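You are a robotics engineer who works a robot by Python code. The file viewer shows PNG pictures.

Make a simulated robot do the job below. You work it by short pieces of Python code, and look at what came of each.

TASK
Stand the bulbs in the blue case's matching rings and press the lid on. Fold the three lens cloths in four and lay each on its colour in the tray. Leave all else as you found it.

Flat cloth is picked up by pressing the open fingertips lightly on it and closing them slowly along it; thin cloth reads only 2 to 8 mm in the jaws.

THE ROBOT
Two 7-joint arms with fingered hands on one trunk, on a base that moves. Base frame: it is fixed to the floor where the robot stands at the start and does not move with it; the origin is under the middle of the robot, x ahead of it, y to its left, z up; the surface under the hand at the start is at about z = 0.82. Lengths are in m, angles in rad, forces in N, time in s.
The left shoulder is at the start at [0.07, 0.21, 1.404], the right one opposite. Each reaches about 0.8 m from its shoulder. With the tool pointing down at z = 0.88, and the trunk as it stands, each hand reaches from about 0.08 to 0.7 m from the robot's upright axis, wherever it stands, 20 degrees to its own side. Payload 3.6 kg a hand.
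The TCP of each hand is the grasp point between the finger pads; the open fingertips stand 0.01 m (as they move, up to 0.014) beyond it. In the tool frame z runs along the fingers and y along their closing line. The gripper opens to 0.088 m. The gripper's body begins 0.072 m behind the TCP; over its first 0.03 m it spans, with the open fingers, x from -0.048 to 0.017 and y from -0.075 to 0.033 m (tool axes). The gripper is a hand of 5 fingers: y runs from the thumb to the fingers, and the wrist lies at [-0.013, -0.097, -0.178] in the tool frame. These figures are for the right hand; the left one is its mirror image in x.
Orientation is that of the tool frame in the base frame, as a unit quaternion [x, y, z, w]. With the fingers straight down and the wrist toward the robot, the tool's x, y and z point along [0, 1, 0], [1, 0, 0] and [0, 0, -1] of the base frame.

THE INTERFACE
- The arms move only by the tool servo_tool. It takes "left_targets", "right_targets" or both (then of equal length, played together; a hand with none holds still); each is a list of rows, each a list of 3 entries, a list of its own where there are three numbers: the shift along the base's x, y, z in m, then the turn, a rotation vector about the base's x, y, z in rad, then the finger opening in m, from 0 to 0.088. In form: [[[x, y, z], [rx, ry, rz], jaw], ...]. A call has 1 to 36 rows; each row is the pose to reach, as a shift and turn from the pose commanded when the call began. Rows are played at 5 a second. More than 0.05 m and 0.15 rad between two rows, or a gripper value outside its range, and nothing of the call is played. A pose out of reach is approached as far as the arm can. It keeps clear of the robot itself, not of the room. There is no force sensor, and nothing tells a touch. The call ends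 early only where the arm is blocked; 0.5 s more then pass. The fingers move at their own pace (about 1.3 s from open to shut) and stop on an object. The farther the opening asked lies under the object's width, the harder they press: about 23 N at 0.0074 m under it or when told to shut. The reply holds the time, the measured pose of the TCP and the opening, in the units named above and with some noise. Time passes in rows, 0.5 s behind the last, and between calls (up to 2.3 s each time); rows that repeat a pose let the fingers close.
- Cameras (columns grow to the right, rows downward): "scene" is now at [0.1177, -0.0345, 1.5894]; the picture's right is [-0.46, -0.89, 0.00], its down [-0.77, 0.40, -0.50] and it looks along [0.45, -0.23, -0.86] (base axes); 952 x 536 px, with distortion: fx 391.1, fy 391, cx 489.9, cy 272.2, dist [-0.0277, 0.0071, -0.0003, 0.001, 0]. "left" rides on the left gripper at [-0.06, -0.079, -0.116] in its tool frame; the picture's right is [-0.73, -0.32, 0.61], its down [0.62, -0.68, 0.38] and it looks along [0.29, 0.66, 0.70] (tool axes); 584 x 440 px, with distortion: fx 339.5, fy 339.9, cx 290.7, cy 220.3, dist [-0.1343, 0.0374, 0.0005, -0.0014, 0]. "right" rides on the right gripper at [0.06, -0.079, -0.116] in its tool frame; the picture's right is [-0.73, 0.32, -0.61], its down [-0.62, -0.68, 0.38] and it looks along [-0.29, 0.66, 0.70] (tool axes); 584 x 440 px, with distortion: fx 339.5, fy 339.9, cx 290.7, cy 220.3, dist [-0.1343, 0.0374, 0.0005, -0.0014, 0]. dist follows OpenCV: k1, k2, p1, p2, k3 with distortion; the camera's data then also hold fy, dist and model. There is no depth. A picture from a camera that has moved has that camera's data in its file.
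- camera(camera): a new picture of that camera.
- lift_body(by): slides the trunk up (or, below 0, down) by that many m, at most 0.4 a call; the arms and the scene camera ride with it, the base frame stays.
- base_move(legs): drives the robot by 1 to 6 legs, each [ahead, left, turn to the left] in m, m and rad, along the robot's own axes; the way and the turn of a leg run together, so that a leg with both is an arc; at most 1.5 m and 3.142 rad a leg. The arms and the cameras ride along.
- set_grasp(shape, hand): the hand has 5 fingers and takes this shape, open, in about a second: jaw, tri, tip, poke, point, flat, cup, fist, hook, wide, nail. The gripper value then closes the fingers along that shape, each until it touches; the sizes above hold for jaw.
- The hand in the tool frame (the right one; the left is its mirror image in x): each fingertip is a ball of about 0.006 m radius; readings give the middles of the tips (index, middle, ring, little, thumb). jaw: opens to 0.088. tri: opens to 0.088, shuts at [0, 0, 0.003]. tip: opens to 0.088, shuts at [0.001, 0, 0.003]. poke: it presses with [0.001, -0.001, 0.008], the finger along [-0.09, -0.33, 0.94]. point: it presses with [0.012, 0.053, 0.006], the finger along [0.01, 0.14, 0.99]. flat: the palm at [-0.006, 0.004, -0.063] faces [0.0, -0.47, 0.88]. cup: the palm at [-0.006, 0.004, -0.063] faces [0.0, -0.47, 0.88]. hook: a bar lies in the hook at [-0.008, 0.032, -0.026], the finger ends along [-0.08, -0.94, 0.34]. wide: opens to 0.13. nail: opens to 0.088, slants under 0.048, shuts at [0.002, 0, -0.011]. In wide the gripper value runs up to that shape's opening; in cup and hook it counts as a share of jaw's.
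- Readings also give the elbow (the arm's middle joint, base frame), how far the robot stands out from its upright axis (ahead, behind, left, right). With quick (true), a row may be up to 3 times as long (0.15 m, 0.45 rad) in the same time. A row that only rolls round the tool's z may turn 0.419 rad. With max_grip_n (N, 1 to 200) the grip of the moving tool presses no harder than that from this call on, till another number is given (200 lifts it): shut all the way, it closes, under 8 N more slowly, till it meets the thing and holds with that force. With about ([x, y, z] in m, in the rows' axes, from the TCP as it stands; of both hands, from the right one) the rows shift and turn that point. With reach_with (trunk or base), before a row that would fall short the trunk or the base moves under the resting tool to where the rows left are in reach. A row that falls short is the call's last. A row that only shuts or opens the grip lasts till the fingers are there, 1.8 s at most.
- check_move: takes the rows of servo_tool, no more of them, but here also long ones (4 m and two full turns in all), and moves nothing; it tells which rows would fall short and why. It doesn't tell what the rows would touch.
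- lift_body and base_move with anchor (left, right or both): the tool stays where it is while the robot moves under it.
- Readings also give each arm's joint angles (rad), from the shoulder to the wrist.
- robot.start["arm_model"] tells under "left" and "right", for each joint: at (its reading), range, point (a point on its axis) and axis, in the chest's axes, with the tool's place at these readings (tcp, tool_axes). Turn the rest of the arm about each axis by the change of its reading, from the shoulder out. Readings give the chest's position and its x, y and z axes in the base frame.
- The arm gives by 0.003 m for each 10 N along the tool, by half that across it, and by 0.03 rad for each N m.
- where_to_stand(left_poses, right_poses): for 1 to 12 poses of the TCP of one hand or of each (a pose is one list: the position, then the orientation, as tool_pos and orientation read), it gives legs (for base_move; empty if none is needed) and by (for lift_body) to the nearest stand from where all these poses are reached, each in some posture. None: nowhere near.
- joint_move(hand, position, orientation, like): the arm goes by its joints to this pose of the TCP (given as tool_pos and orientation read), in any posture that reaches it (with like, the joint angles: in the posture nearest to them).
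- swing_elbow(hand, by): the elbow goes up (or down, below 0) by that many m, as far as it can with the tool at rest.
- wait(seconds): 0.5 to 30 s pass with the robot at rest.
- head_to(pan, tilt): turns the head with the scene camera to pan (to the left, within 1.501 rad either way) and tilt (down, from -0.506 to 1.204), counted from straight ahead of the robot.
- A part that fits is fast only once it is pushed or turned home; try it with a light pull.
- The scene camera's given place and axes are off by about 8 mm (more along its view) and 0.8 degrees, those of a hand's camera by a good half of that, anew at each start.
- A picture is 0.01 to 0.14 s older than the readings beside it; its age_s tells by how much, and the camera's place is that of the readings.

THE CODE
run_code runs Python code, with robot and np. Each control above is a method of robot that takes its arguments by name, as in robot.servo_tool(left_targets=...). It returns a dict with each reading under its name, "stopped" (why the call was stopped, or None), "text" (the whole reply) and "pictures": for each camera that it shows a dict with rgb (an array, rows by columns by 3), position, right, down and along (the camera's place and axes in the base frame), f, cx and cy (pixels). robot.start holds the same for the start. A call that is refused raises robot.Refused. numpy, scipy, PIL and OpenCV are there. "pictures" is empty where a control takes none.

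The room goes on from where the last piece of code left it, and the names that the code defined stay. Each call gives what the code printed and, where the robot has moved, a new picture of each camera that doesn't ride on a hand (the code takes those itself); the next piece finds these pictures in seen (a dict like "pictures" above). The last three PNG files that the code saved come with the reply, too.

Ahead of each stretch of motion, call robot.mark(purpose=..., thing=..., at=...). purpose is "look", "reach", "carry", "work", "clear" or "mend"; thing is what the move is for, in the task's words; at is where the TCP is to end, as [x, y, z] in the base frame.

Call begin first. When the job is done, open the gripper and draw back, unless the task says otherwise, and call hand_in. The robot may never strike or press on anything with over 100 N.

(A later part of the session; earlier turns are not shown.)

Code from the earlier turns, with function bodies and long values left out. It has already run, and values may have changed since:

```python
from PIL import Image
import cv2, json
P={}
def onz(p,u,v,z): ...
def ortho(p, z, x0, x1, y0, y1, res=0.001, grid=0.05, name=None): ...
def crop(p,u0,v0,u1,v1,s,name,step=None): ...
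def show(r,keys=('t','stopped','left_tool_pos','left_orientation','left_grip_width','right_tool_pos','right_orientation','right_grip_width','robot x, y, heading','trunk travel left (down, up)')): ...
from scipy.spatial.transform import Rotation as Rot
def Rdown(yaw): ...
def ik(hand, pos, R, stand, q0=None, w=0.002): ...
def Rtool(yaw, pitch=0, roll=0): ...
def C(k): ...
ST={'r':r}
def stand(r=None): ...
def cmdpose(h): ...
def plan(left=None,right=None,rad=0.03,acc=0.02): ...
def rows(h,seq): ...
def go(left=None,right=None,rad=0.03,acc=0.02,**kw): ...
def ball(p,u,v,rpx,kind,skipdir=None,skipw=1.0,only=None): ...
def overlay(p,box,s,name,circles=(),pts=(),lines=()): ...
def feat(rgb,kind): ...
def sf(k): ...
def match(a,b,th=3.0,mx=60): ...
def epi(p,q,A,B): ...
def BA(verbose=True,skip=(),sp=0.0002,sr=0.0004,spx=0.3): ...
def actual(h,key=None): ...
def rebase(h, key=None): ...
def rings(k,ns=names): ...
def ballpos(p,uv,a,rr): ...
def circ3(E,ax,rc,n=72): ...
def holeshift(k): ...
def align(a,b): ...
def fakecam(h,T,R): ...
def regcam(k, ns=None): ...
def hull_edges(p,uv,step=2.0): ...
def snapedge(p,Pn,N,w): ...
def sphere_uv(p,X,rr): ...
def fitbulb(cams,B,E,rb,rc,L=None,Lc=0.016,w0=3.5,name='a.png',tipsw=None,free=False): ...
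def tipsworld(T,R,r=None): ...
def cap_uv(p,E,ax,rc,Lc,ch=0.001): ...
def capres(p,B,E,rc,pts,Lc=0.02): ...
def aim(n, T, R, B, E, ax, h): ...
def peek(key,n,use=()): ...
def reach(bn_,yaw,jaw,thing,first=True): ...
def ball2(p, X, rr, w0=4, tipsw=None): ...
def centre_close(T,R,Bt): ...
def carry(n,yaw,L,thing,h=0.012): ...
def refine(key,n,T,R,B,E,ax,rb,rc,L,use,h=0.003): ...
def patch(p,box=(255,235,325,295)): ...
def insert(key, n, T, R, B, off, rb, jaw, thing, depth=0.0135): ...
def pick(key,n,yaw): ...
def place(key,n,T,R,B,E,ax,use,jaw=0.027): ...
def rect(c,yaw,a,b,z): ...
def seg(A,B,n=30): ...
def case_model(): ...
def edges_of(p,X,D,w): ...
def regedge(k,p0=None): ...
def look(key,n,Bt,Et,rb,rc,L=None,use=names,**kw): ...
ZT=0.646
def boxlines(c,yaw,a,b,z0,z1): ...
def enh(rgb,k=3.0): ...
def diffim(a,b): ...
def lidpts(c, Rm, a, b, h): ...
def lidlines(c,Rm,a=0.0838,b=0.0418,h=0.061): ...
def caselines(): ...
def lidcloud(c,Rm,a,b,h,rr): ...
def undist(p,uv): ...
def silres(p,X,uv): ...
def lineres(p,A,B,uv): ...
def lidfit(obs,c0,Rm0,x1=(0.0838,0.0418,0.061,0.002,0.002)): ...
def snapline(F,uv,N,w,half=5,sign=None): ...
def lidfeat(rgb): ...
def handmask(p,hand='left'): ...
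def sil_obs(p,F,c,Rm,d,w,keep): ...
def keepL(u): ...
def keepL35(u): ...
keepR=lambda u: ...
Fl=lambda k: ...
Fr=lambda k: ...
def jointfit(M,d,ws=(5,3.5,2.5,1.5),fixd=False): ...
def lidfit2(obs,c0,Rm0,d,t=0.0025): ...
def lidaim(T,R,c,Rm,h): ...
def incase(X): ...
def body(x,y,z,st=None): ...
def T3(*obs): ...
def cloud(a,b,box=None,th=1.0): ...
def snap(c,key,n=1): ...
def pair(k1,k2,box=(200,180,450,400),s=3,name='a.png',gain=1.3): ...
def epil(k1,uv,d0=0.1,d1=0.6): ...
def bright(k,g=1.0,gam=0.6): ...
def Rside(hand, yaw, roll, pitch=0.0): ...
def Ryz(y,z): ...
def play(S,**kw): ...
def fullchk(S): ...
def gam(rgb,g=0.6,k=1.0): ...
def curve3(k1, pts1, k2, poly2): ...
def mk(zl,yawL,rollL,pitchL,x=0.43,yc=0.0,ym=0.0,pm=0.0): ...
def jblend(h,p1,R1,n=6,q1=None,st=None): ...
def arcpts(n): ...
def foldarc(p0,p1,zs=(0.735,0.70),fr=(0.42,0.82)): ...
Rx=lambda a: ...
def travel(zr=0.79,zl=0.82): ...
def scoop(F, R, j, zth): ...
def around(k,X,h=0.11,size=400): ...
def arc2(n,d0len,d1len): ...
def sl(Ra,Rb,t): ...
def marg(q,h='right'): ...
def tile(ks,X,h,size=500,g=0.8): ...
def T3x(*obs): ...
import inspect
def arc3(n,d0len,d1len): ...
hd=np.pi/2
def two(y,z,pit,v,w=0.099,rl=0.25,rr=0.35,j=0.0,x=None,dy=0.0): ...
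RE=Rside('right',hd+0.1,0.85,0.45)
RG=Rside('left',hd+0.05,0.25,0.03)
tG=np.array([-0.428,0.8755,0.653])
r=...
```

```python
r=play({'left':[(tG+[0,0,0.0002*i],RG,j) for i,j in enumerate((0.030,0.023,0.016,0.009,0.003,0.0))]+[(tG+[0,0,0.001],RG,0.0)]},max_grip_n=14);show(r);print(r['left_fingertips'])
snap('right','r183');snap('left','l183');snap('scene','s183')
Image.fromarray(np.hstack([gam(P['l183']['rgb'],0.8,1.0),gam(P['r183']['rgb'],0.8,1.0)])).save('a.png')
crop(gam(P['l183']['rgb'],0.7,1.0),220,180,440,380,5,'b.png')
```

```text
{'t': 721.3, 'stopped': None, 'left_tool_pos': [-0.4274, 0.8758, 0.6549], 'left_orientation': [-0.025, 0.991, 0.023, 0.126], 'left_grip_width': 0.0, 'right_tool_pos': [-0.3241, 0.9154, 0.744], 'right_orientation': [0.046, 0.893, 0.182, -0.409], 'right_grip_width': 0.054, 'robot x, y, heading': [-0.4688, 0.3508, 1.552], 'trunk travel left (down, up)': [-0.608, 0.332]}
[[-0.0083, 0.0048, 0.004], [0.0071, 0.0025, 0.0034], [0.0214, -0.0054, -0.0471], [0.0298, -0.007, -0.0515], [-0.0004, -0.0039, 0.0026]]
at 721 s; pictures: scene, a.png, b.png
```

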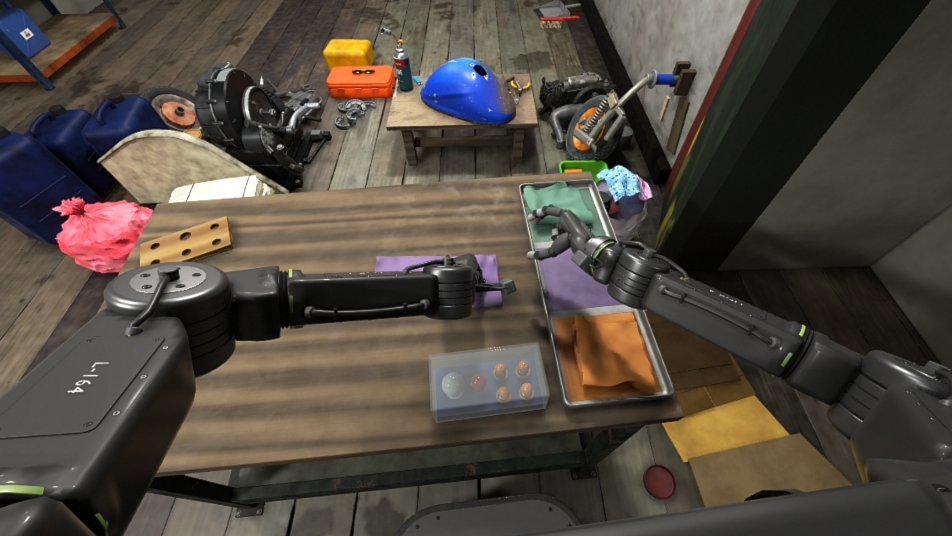

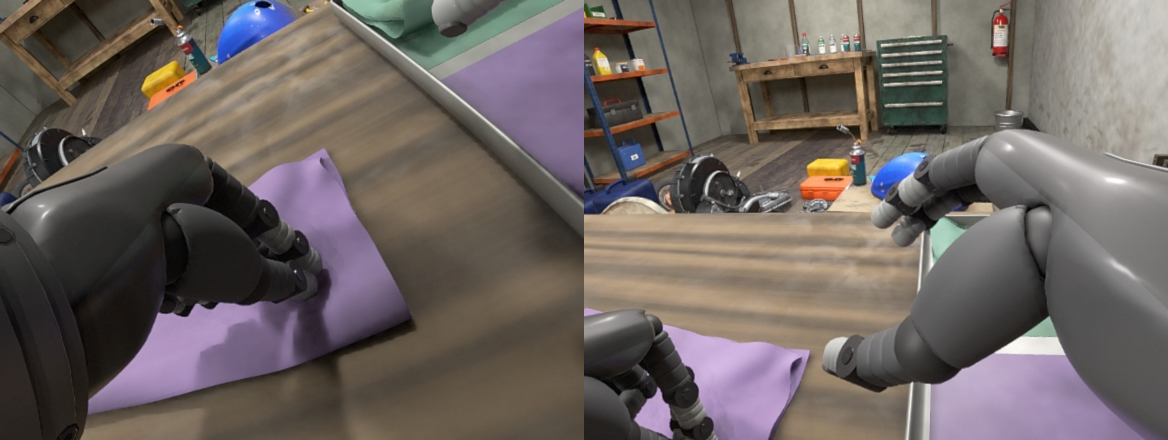

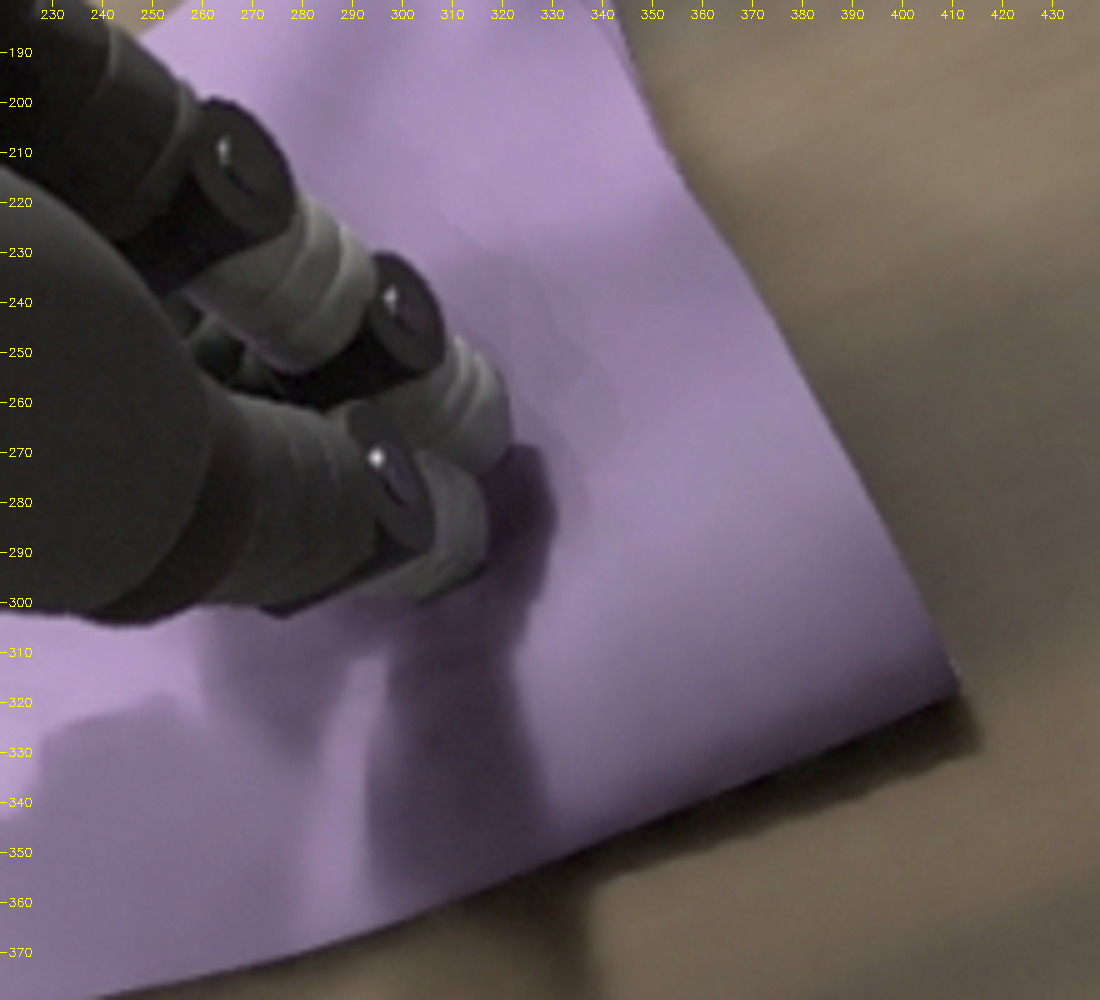

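```python
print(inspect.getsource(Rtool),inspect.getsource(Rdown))
st=list(stand());print(st)
for cz in (st[3],0.99,0.95):
    q=np.array(ST['r']['left_joint angles']);o=[]
    for p,R in (((-0.40,0.91,0.70),Rtool(0.7,0,0)),((-0.40,0.91,0.656),Rtool(0.0,0.0,0)),((-0.30,0.89,0.74),Rtool(0.05,0.1,0)),((-0.12,0.886,0.745),Rtool(0.05,0.3,0)),((-0.12,0.886,0.745),Rtool(0.05,0.45,0.2)),((-0.12,0.886,0.745),Rtool(0.05,0.45,-0.2)),((-0.27,0.886,0.675),Rtool(0.0,0.5,0))):
        q,e,el=ik('left',p,R,(st[0],st[1],st[2],cz),q);o.append((round(float(e),4),marg(q,'left'),np.round(el,2).tolist()))
    print(cz,o)
for k in ('l127','l128','l129','r127','r128','r129','l126','r126'):
    if k in P:
        r=P[k]['r'];h='left' if k[0]=='l' else 'right';print(k,r[h+'_tool_pos'],r[h+'_grip_width'],np.round(Rot.from_quat(r[h+'_orientation']).as_matrix()[:,1:].T,2).tolist())
```

```text
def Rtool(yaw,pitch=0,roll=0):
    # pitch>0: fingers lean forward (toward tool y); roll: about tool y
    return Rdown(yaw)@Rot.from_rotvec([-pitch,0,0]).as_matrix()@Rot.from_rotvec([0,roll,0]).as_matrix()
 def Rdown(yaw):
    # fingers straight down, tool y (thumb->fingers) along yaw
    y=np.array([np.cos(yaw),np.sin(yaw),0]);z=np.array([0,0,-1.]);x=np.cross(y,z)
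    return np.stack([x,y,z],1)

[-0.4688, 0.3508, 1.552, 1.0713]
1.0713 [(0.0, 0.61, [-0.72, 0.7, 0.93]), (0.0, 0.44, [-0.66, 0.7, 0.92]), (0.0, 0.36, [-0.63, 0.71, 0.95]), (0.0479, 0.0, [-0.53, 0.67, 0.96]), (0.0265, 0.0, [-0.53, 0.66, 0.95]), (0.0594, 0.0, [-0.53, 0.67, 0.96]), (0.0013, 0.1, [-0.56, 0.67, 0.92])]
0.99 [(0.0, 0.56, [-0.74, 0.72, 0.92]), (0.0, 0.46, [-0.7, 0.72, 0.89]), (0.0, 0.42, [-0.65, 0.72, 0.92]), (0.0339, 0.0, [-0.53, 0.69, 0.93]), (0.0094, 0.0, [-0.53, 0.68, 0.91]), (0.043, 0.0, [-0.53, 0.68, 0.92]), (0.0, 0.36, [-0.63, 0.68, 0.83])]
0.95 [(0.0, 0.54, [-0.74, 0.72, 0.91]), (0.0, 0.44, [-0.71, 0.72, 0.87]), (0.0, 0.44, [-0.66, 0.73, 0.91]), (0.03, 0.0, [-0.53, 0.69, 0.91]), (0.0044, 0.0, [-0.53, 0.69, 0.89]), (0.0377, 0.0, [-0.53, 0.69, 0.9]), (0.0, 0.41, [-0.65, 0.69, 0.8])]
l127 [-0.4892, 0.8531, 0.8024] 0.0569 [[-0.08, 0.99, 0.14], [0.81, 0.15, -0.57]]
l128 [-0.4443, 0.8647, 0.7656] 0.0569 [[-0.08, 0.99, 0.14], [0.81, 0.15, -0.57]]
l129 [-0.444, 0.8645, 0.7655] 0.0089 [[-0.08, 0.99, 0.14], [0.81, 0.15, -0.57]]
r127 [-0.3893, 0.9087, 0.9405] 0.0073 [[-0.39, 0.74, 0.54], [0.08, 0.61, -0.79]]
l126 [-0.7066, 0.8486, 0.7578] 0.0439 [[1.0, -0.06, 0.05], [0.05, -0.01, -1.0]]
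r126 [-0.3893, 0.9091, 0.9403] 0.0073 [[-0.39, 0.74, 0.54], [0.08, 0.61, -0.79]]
at 721 s; pictures: none, as the robot has not moved
```

```python
for k in P:
    if k[0] in 'lr' and k[1:].isdigit() and 108<=int(k[1:])<=143:
        r=P[k]['r'];h='left' if k[0]=='l' else 'right'
        if r[h+'_tool_pos'][2]<0.70: print(k,r[h+'_tool_pos'],r[h+'_grip_width'],np.round(Rot.from_quat(r[h+'_orientation']).as_matrix()[:,1:].T,2).tolist())
crop(gam(P['l183']['rgb'],0.7,1.0),260,130,440,340,5,'a.png')
crop(gam(P['r183']['rgb'],0.7,1.0),120,320,260,440,6,'b.png')
ortho(P['s183'],ZT,-0.75,-0.1,0.7,1.15,0.0007,0.05,'c.png');
```

```text
r108 [-0.6899, 0.8283, 0.6547] 0.0098 [[-1.0, 0.02, 0.02], [-0.02, 0.0, -1.0]]
r117 [-0.2279, 0.8721, 0.672] 0.0091 [[0.03, 0.88, 0.48], [-0.02, 0.48, -0.88]]
r118 [-0.2237, 0.9405, 0.6716] 0.0091 [[0.03, 0.88, 0.48], [-0.02, 0.48, -0.88]]
r119 [-0.2271, 0.9976, 0.6696] 0.0091 [[0.03, 0.81, 0.58], [-0.01, 0.58, -0.82]]
r122 [-0.2676, 1.095, 0.6674] 0.0341 [[-0.94, 0.33, -0.0], [0.17, 0.49, -0.85]]
r123 [-0.2677, 1.0949, 0.6675] 0.0087 [[-0.94, 0.33, -0.0], [0.17, 0.49, -0.85]]
l134 [-0.4236, 0.9906, 0.6618] 0.0865 [[1.0, 0.01, 0.04], [0.03, 0.44, -0.9]]
l135 [-0.4241, 1.0129, 0.6543] 0.0857 [[1.0, 0.01, 0.04], [0.03, 0.44, -0.9]]
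l137 [-0.478, 0.9469, 0.6631] 0.045 [[1.0, 0.05, 0.02], [0.02, 0.05, -1.0]]
r137 [-0.3391, 0.9005, 0.6702] 0.0311 [[-0.01, 0.9, 0.44], [-0.04, 0.44, -0.9]]
r138 [-0.3393, 0.927, 0.6665] 0.0 [[-0.01, 0.9, 0.44], [-0.04, 0.44, -0.9]]
l138 [-0.4757, 0.945, 0.6531] 0.0032 [[1.0, 0.05, 0.02], [0.02, 0.05, -1.0]]
r139 [-0.3378, 0.9082, 0.667] 0.0296 [[-0.01, 0.9, 0.44], [-0.04, 0.44, -0.9]]
l139 [-0.4756, 0.9451, 0.653] 0.0017 [[1.0, 0.05, 0.02], [0.02, 0.05, -1.0]]
r140 [-0.3366, 0.9203, 0.6647] 0.0296 [[-0.01, 0.9, 0.43], [-0.04, 0.43, -0.9]]
l140 [-0.4756, 0.9451, 0.653] 0.0017 [[1.0, 0.05, 0.02], [0.02, 0.05, -1.0]]
r141 [-0.3365, 0.9109, 0.656] 0.0053 [[-0.03, 1.0, 0.03], [-0.03, 0.03, -1.0]]
l141 [-0.4757, 0.945, 0.6531] 0.0017 [[1.0, 0.05, 0.02], [0.02, 0.05, -1.0]]
at 721 s; pictures: a.png, b.png, c.png
```

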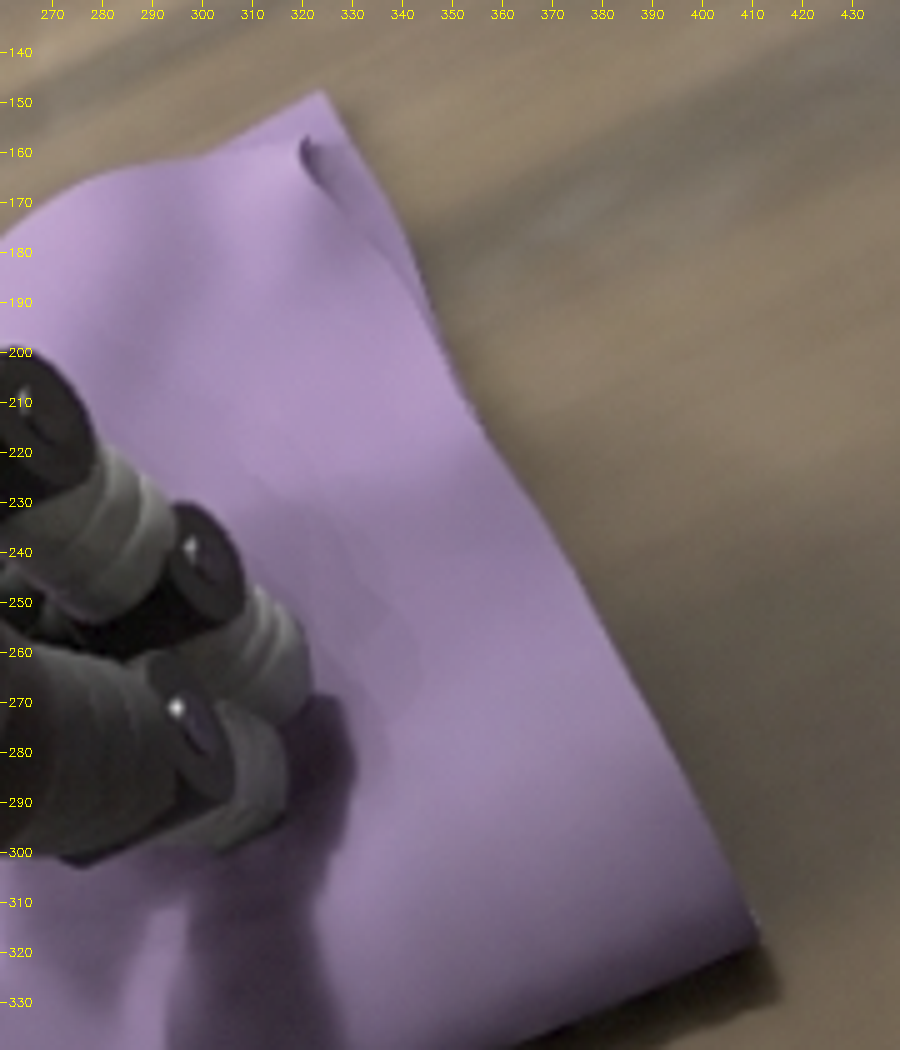

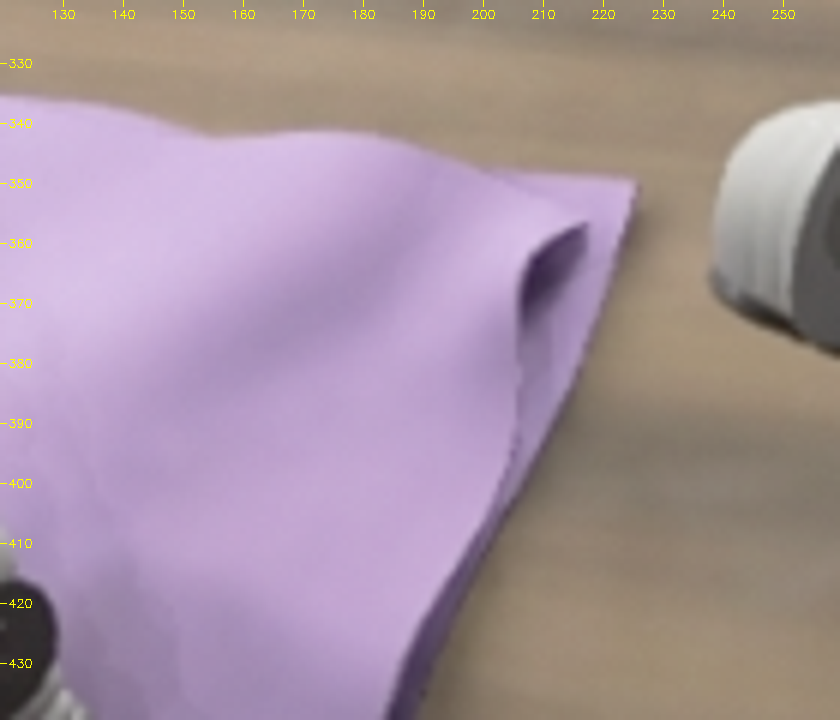

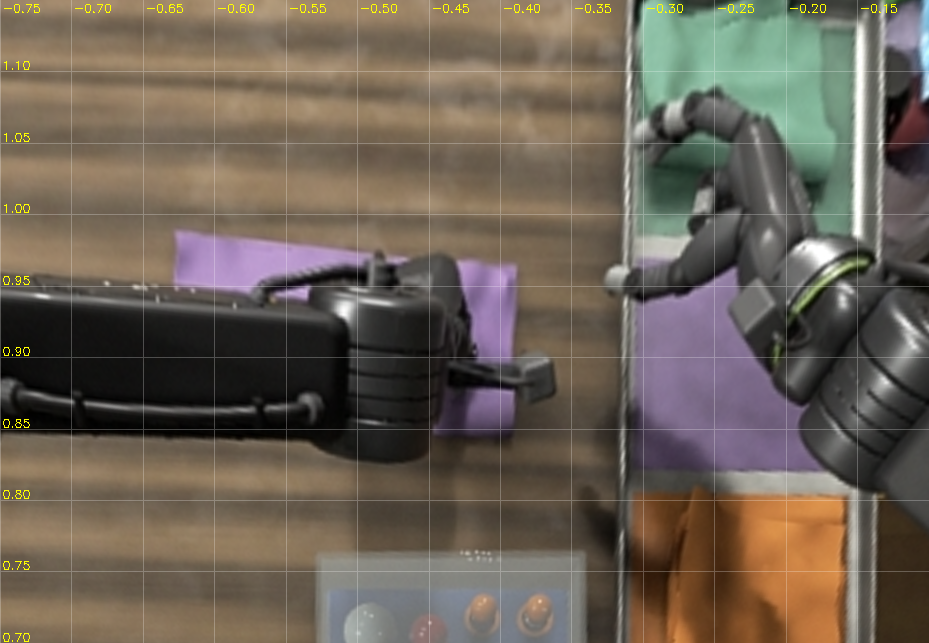

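```python
print(T3(('l183',324,147.5),('r183',226,349.5)),onz(C('l183'),411,318,0.652),onz(C('l183'),350,205,0.651),onz(C('r183'),203,407,0.649))
RS=Rtool(0.0,-0.02,0.0)
F=np.array([-0.3735,0.900]);j0=0.03
tS=np.array([F[0]-(j0/2+0.006),F[1],0.6545])
robot.mark(purpose='reach',thing='purple lens cloth',at=tS.tolist())
S=plan(left=[(tG+[0,0,0.025],RG,0.004,0.01),(np.array([-0.41,0.893,0.69]),sl(RG,RS,0.55),0.03,0.04),(tS+[0,0,0.02],RS,j0,0.04)],
       right=[(np.array([-0.30,0.88,0.765]),sl(RE,Rtool(2.2,-0.05),0.2),0.05,0.03),(np.array([-0.25,0.79,0.795]),sl(RE,Rtool(2.2,-0.05),0.65),0.04,0.04),(np.array([-0.22,0.72,0.80]),Rtool(2.2,-0.05),0.04,0.04)],rad=0.01)
r=robot.check_move(left_targets=rows('left',S['left'][:36]),right_targets=rows('right',S['right'][:36]));print(len(S['left']),r['text'][:200])
if r['text'].startswith('every row'):
    r=play(S);show(r);print(r['left_fingertips'])
    snap('right','r184');snap('left','l184');snap('scene','s184')
    Image.fromarray(np.hstack([gam(P['l184']['rgb'],0.8,1.0),gam(P['r184']['rgb'],0.8,1.0)])).save('a.png')
```

```text
(array([-0.3833,  0.9567,  0.6499]), np.float64(0.4)) [-0.3883  0.8382  0.652 ] [-0.3874  0.9048  0.651 ] [-0.3847  0.912   0.649 ]
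24 every row is in reach
left fingertips at the last pose, as now bent (base frame): [[-0.391, 0.893, 0.67], [-0.392, 0.908, 0.671], [-0.399, 0.922, 0.721], [-0.4, 0.931, 0.726], [-0.398, 0.9, 0.671]]
ri
{'t': 726.8, 'stopped': None, 'left_tool_pos': [-0.3934, 0.9004, 0.6746], 'left_orientation': [0.707, 0.707, -0.008, -0.005], 'left_grip_width': 0.0283, 'right_tool_pos': [-0.2186, 0.7202, 0.798], 'right_orientation': [-0.311, 0.95, -0.023, 0.008], 'right_grip_width': 0.0396, 'robot x, y, heading': [-0.4688, 0.3508, 1.552], 'trunk travel left (down, up)': [-0.608, 0.332]}
[[-0.0078, 0.021, 0.0034], [0.0067, 0.0211, 0.0028], [0.0204, -0.0072, -0.0473], [0.0298, -0.007, -0.0515], [0.0002, -0.0218, 0.0028]]
at 727 s; pictures: scene, a.png
```

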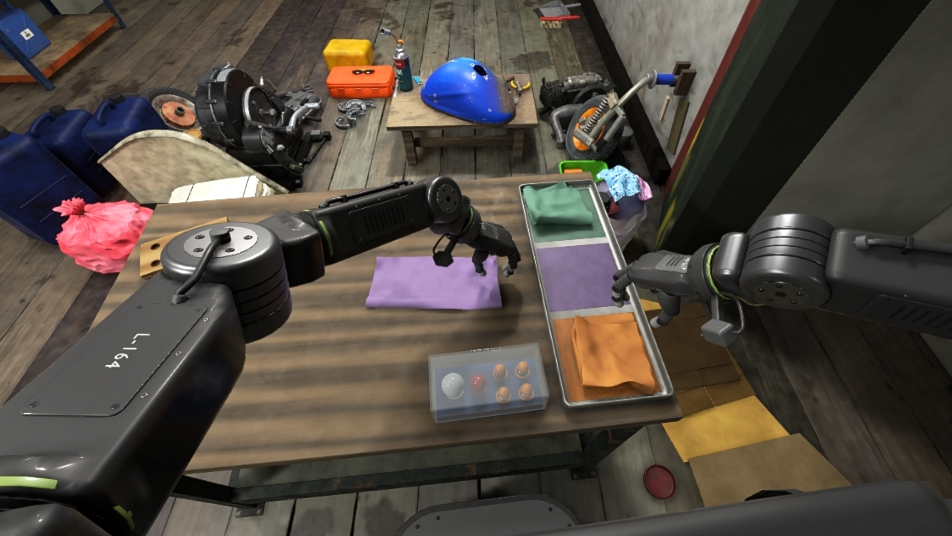

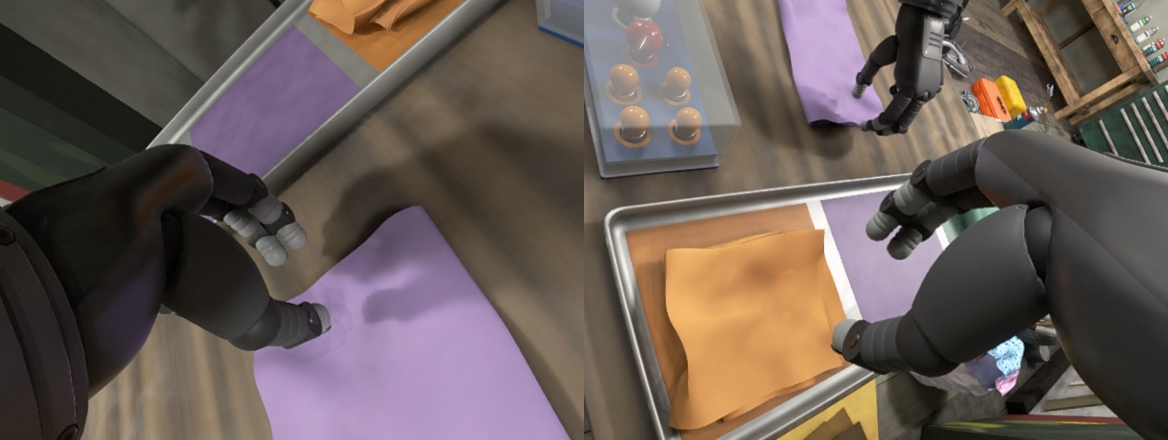

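```python
tS=np.array([-0.396,0.900,0.654])
r=go(left=[(tS,RS,j0,0.007)]);print(r['left_tool_pos'],r['left_fingertips'])
snap('left','l185');snap('right','r185');print(actual('left')[0])
js=(0.025,0.019,0.013,0.007,0.002,0.0)
r=play({'left':[(tS,Rtool(0.0,-0.02-0.008*i,0),j) for i,j in enumerate(js)]+[(tS,Rtool(0,-0.06,0),0.0)]},max_grip_n=14);show(r);print(r['left_fingertips'])
snap('right','r186');snap('left','l186');snap('scene','s186')
im=lambda k,b,s:cv2.resize(gam(P[k]['rgb'],0.7,1.0)[b[1]:b[3],b[0]:b[2]],None,fx=s,fy=s,interpolation=cv2.INTER_CUBIC)
Image.fromarray(np.hstack([im('l185',(220,160,440,380),3),im('l186',(220,160,440,380),3)])).save('a.png')
Image.fromarray(np.hstack([im('r185',(200,50,340,190),5),im('r186',(200,50,340,190),5)])).save('b.png')
```

```text
[-0.3947, 0.9013, 0.6546] [[-0.0078, 0.021, 0.0034], [0.0067, 0.0211, 0.0028], [0.0204, -0.0072, -0.0473], [0.0298, -0.007, -0.0515], [-0.0002, -0.02, 0.003]]
[-0.3945  0.9007  0.657 ]
{'t': 729.9, 'stopped': None, 'left_tool_pos': [-0.3949, 0.9006, 0.6536], 'left_orientation': [0.707, 0.707, -0.02, -0.019], 'left_grip_width': 0.0077, 'right_tool_pos': [-0.2186, 0.7202, 0.7979], 'right_orientation': [-0.311, 0.95, -0.023, 0.008], 'right_grip_width': 0.0396, 'robot x, y, heading': [-0.4688, 0.3508, 1.552], 'trunk travel left (down, up)': [-0.608, 0.332]}
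[[-0.0071, 0.009, 0.0015], [0.0071, 0.0044, -0.0004], [0.021, -0.0041, -0.0554], [0.031, -0.0042, -0.0583], [-0.0011, 0.0005, -0.0022]]
at 730 s; pictures: scene, a.png, b.png
```

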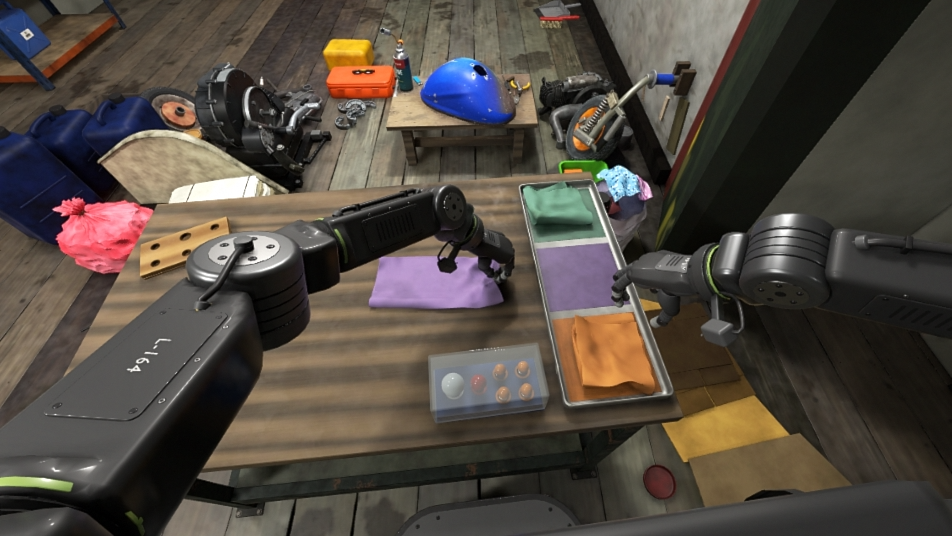

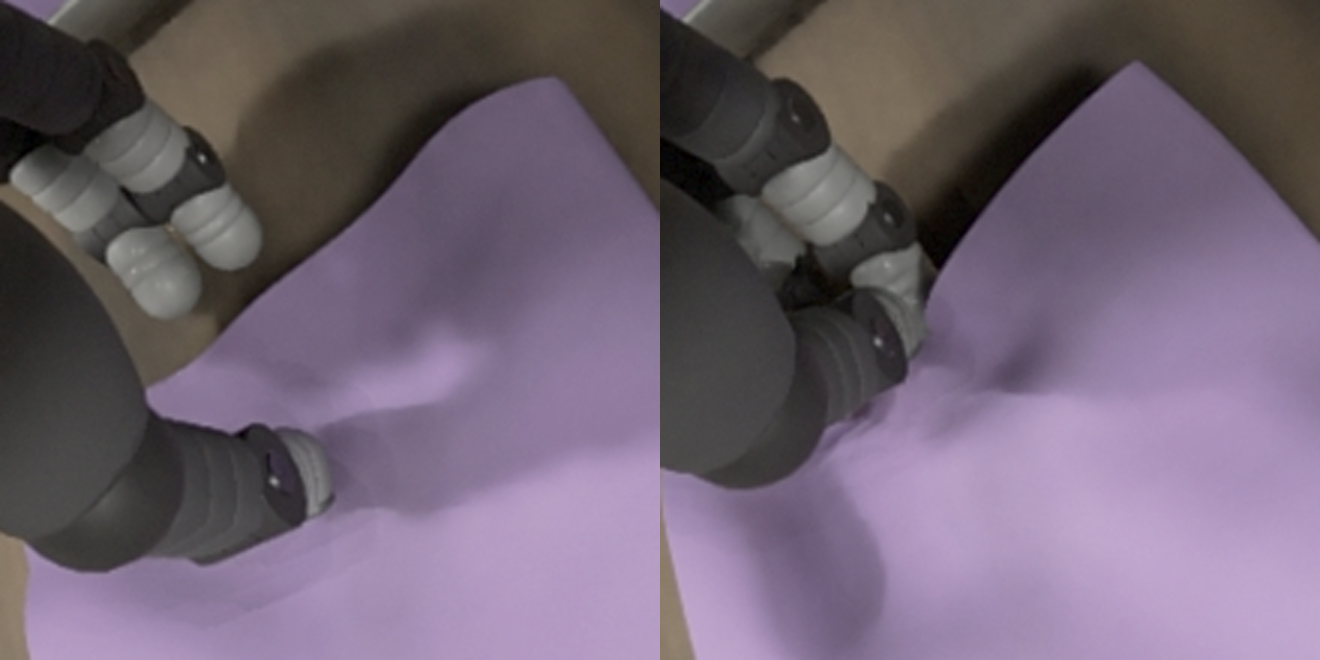

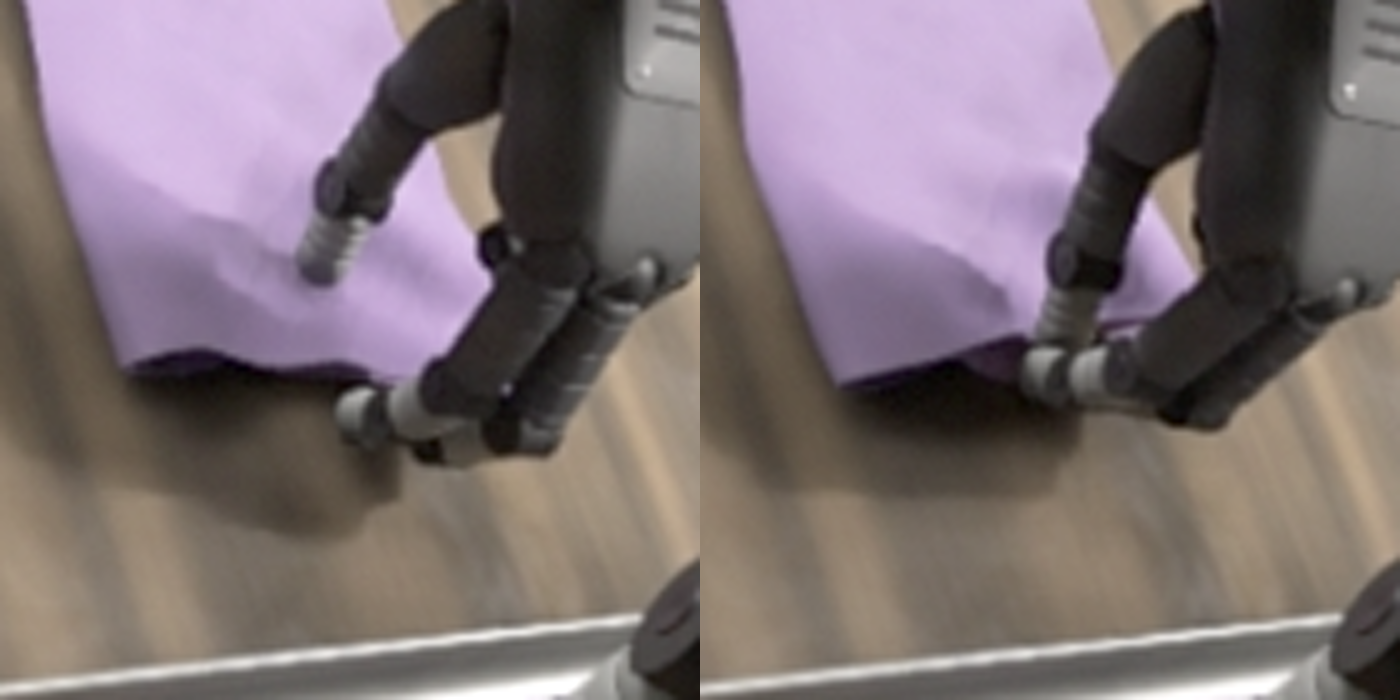

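```python
robot.mark(purpose='carry',thing='purple lens cloth',at=[-0.39,0.9,0.68])
r=go(left=[(tS+[0.004,0,0.026],Rtool(0,-0.06,0),0.0,0.006)]);show(r);print(r['left_fingertips'])
snap('right','r187');snap('left','l187');snap('scene','s187')
Image.fromarray(np.hstack([im('l187',(220,160,440,380),3),im('s187',(450,230,560,340),6)])).save('a.png')
Image.fromarray(np.hstack([im('r186',(210,60,330,180),6),im('r187',(210,60,330,180),6)])).save('b.png')
```

```text
{'t': 731.9, 'stopped': None, 'left_tool_pos': [-0.3908, 0.9009, 0.679], 'left_orientation': [0.707, 0.707, -0.021, -0.02], 'left_grip_width': 0.0003, 'right_tool_pos': [-0.2185, 0.7203, 0.7979], 'right_orientation': [-0.311, 0.95, -0.023, 0.008], 'right_grip_width': 0.0396, 'robot x, y, heading': [-0.4688, 0.3508, 1.552], 'trunk travel left (down, up)': [-0.608, 0.332]}
[[-0.0086, 0.0045, 0.004], [0.0076, 0.0004, 0.0031], [0.0218, -0.0059, -0.0476], [0.0306, -0.0055, -0.0534], [-0.0002, -0.0013, 0.0021]]
at 733 s; pictures: scene, a.png, b.png
```

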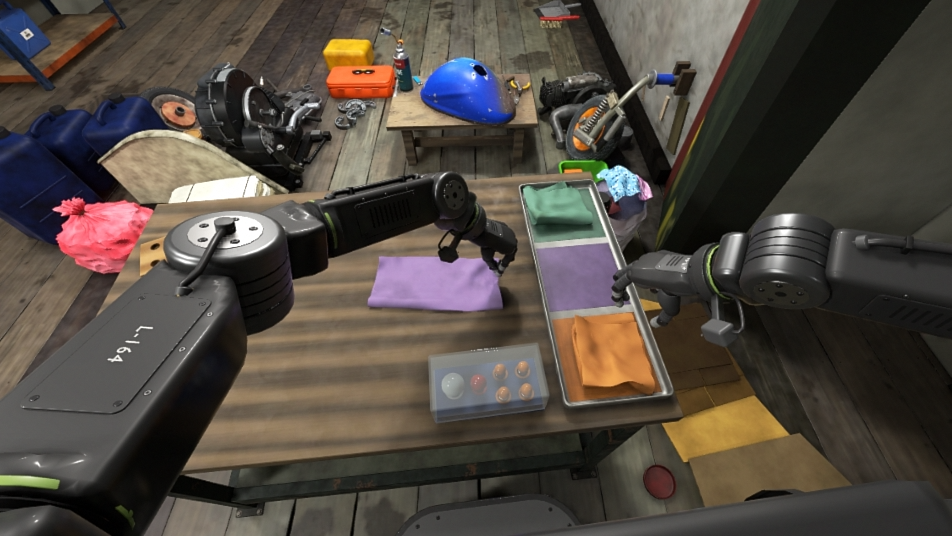

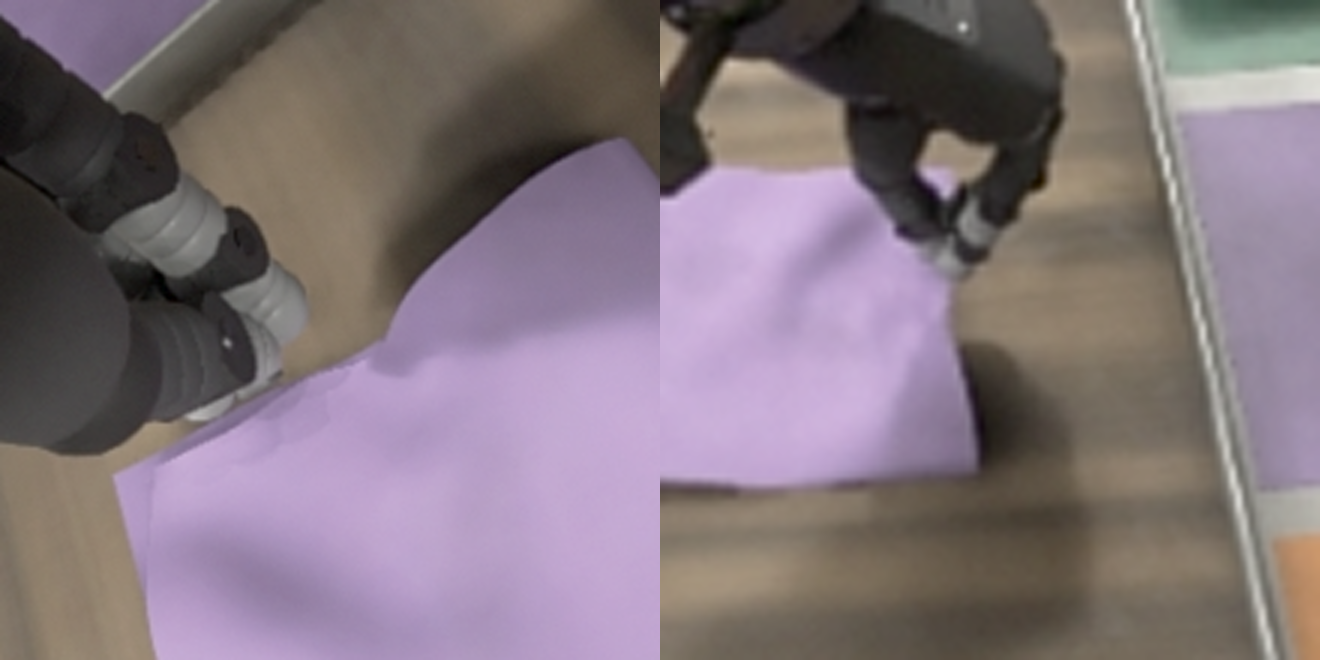

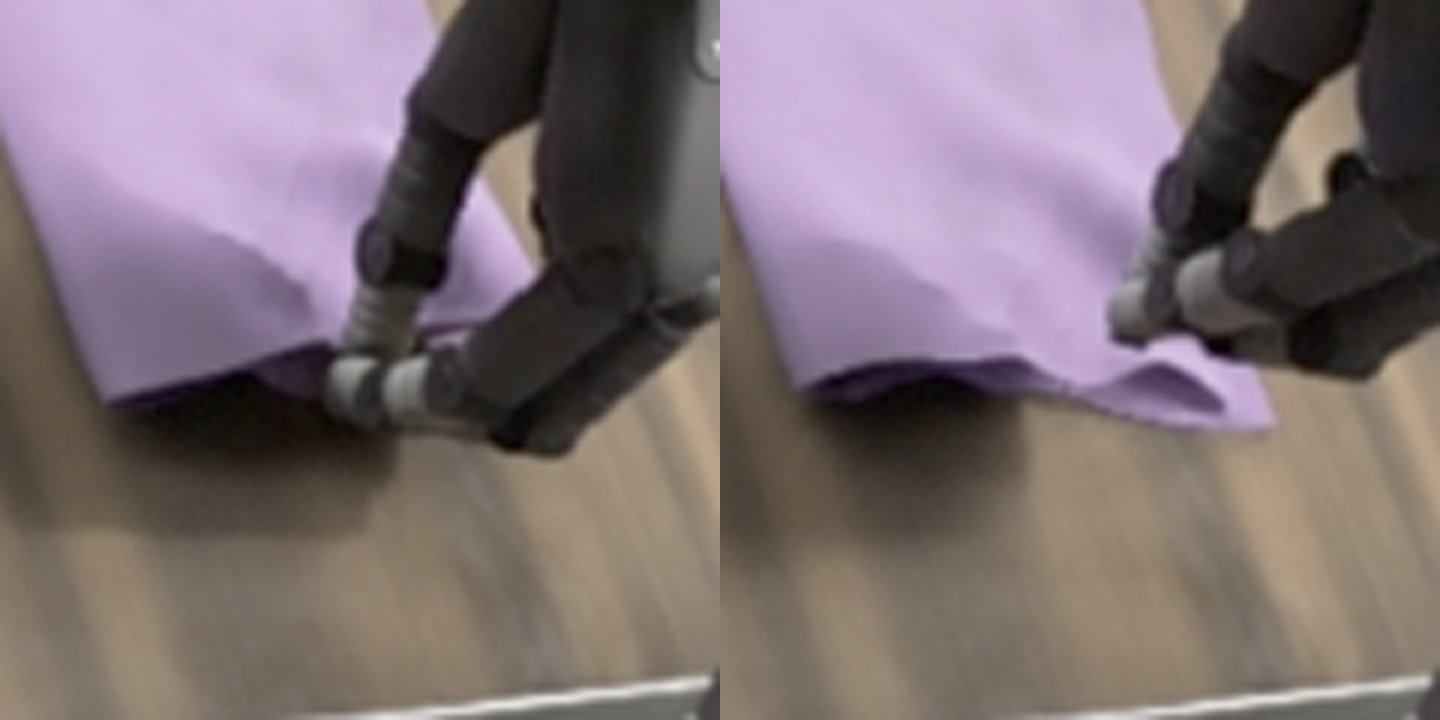

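```python
crop(gam(P['r187']['rgb'],0.55,1.1),215,100,315,150,12,'a.png')
crop(gam(P['l187']['rgb'],0.6,1.0),240,180,460,340,5,'b.png')
crop(gam(P['s187']['rgb'],0.6,1.0),470,250,520,320,12,'c.png')
```

```text
at 733 s; pictures: a.png, b.png, c.png
```

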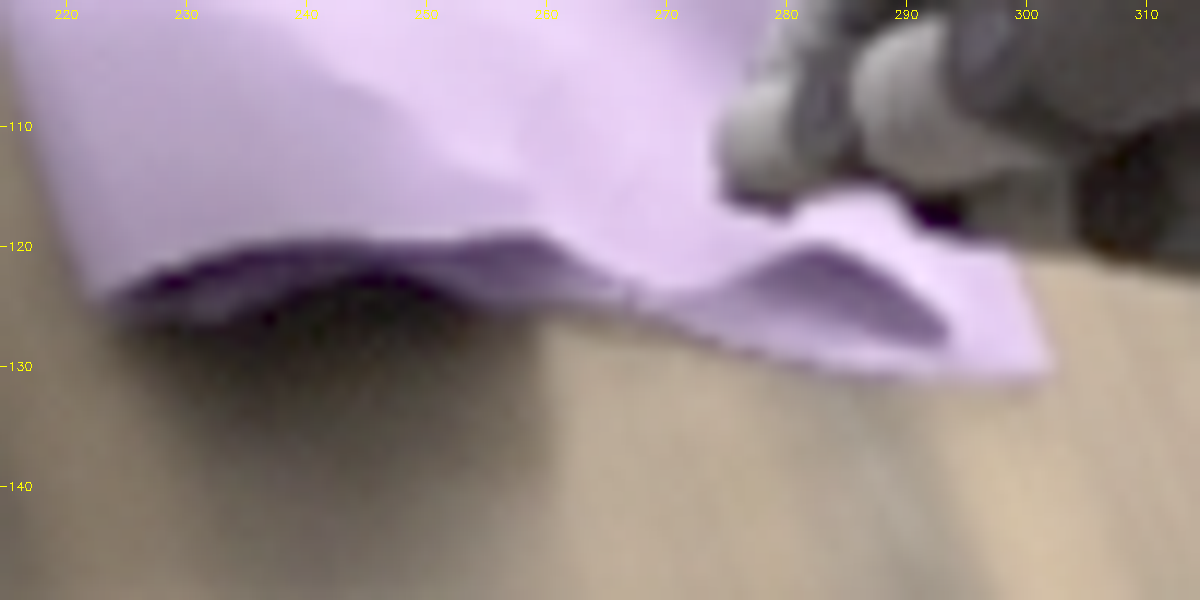

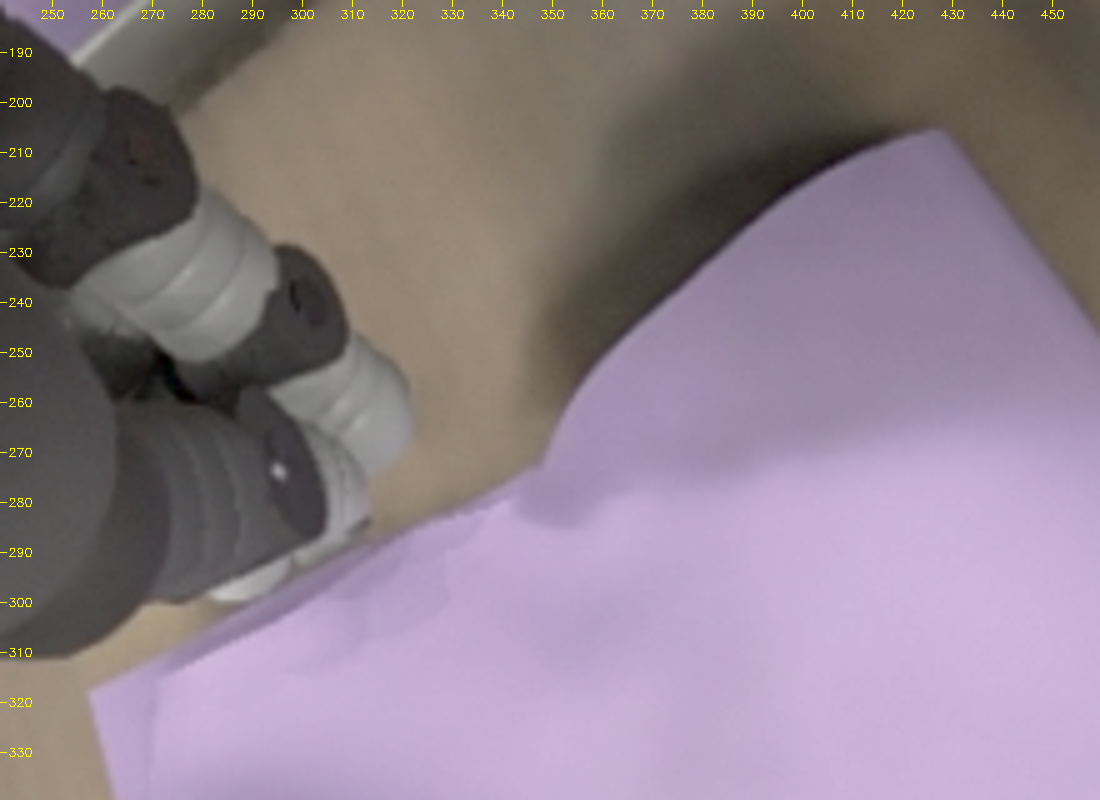

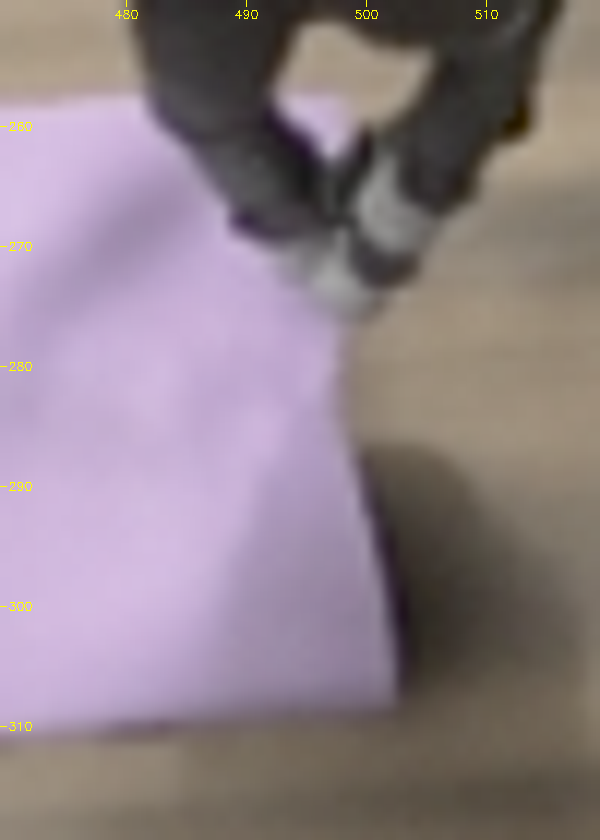

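```python
topL=[(428,205),(420,206),(410,210),(400,215),(390,223),(378,235),(366,245),(356,255),(350,267),(347,273),(330,282),(310,293),(290,304),(272,314)]
print('top');curve3('r187',[(223,124.5),(232,120.5),(240,119),(250,119.5),(258,118.5),(267,123),(283,120)],'l187',topL)
print('bottom');curve3('r187',[(232,126.5),(240,123.5),(246,122),(252,124),(258,125.5),(270,126)],'l187',topL)
print(T3(('r187',302,131),('l187',257.5,318)))
for uv in ((232,126.5),(246,122),(258,125.5),(270,126),(285,130.5)): print(uv,onz(C('r187'),*uv,0.648))
```

```text
top
(223, 124.5) [-0.3875  0.8337  0.6473] [428. 205.] 2.1
(232, 120.5) [-0.3874  0.8407  0.655 ] [414. 208.] 0.3
(240, 119) [-0.3873  0.8492  0.6581] [398. 217.] 0.2
(250, 119.5) [-0.3878  0.8638  0.6565] [375. 237.] 0.1
(258, 118.5) [-0.389   0.8756  0.6566] [358. 253.] 0.2
(267, 123) [-0.3887  0.895   0.6479] [336. 279.] 0.2
(283, 120) [-0.3888  0.9155  0.6545] [301. 298.] 0.2
bottom
(232, 126.5) [-0.3838  0.8427  0.649 ] [410. 210.] 0.2
(240, 123.5) [-0.3848  0.851   0.6533] [395. 219.] 0.1
(246, 122) [-0.386   0.859   0.6543] [383. 230.] 0.2
(252, 124) [-0.3853  0.8689  0.6513] [369. 243.] 0.2
(258, 125.5) [-0.385   0.8793  0.6485] [356. 256.] 0.2
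(270, 126) [-0.3864  0.9006  0.645 ] [329. 283.] 0.2
(array([-0.3781,  0.9509,  0.6463]), np.float64(0.9))
(232, 126.5) [-0.3844  0.8435  0.648 ]
(246, 122) [-0.39    0.8646  0.648 ]
(258, 125.5) [-0.3853  0.8797  0.648 ]
(270, 126) [-0.3846  0.8975  0.648 ]
(285, 130.5) [-0.3782  0.9186  0.648 ]
at 733 s; pictures: none, as the robot has not moved
```

```python
j0=0.036
RS=Rtool(0.0,-0.05,0.0)
tS=np.array([-0.3995,0.862,0.6545])
robot.mark(purpose='mend',thing='purple lens cloth',at=tS.tolist())
r=go(left=[(tS+[0.002,0.004,0.022],RS,j0,0.007),(tS,RS,j0,0.007)],rad=0.008);print(r['left_tool_pos'],r['left_grip_width'],r['left_fingertips'])
snap('left','l188');snap('right','r188');print(actual('left')[0])
Image.fromarray(np.hstack([im('l188',(220,160,440,380),3),im('r188',(190,60,300,170),6)])).save('a.png')
```

```text
[-0.3987, 0.8626, 0.6554] 0.035 [[-0.008, 0.0226, 0.0031], [0.0069, 0.0237, 0.0024], [0.0209, -0.0061, -0.0469], [0.0303, -0.007, -0.0523], [-0.0007, -0.0248, 0.0034]]
[-0.3975  0.8634  0.6569]
at 735 s; pictures: scene, a.png
```

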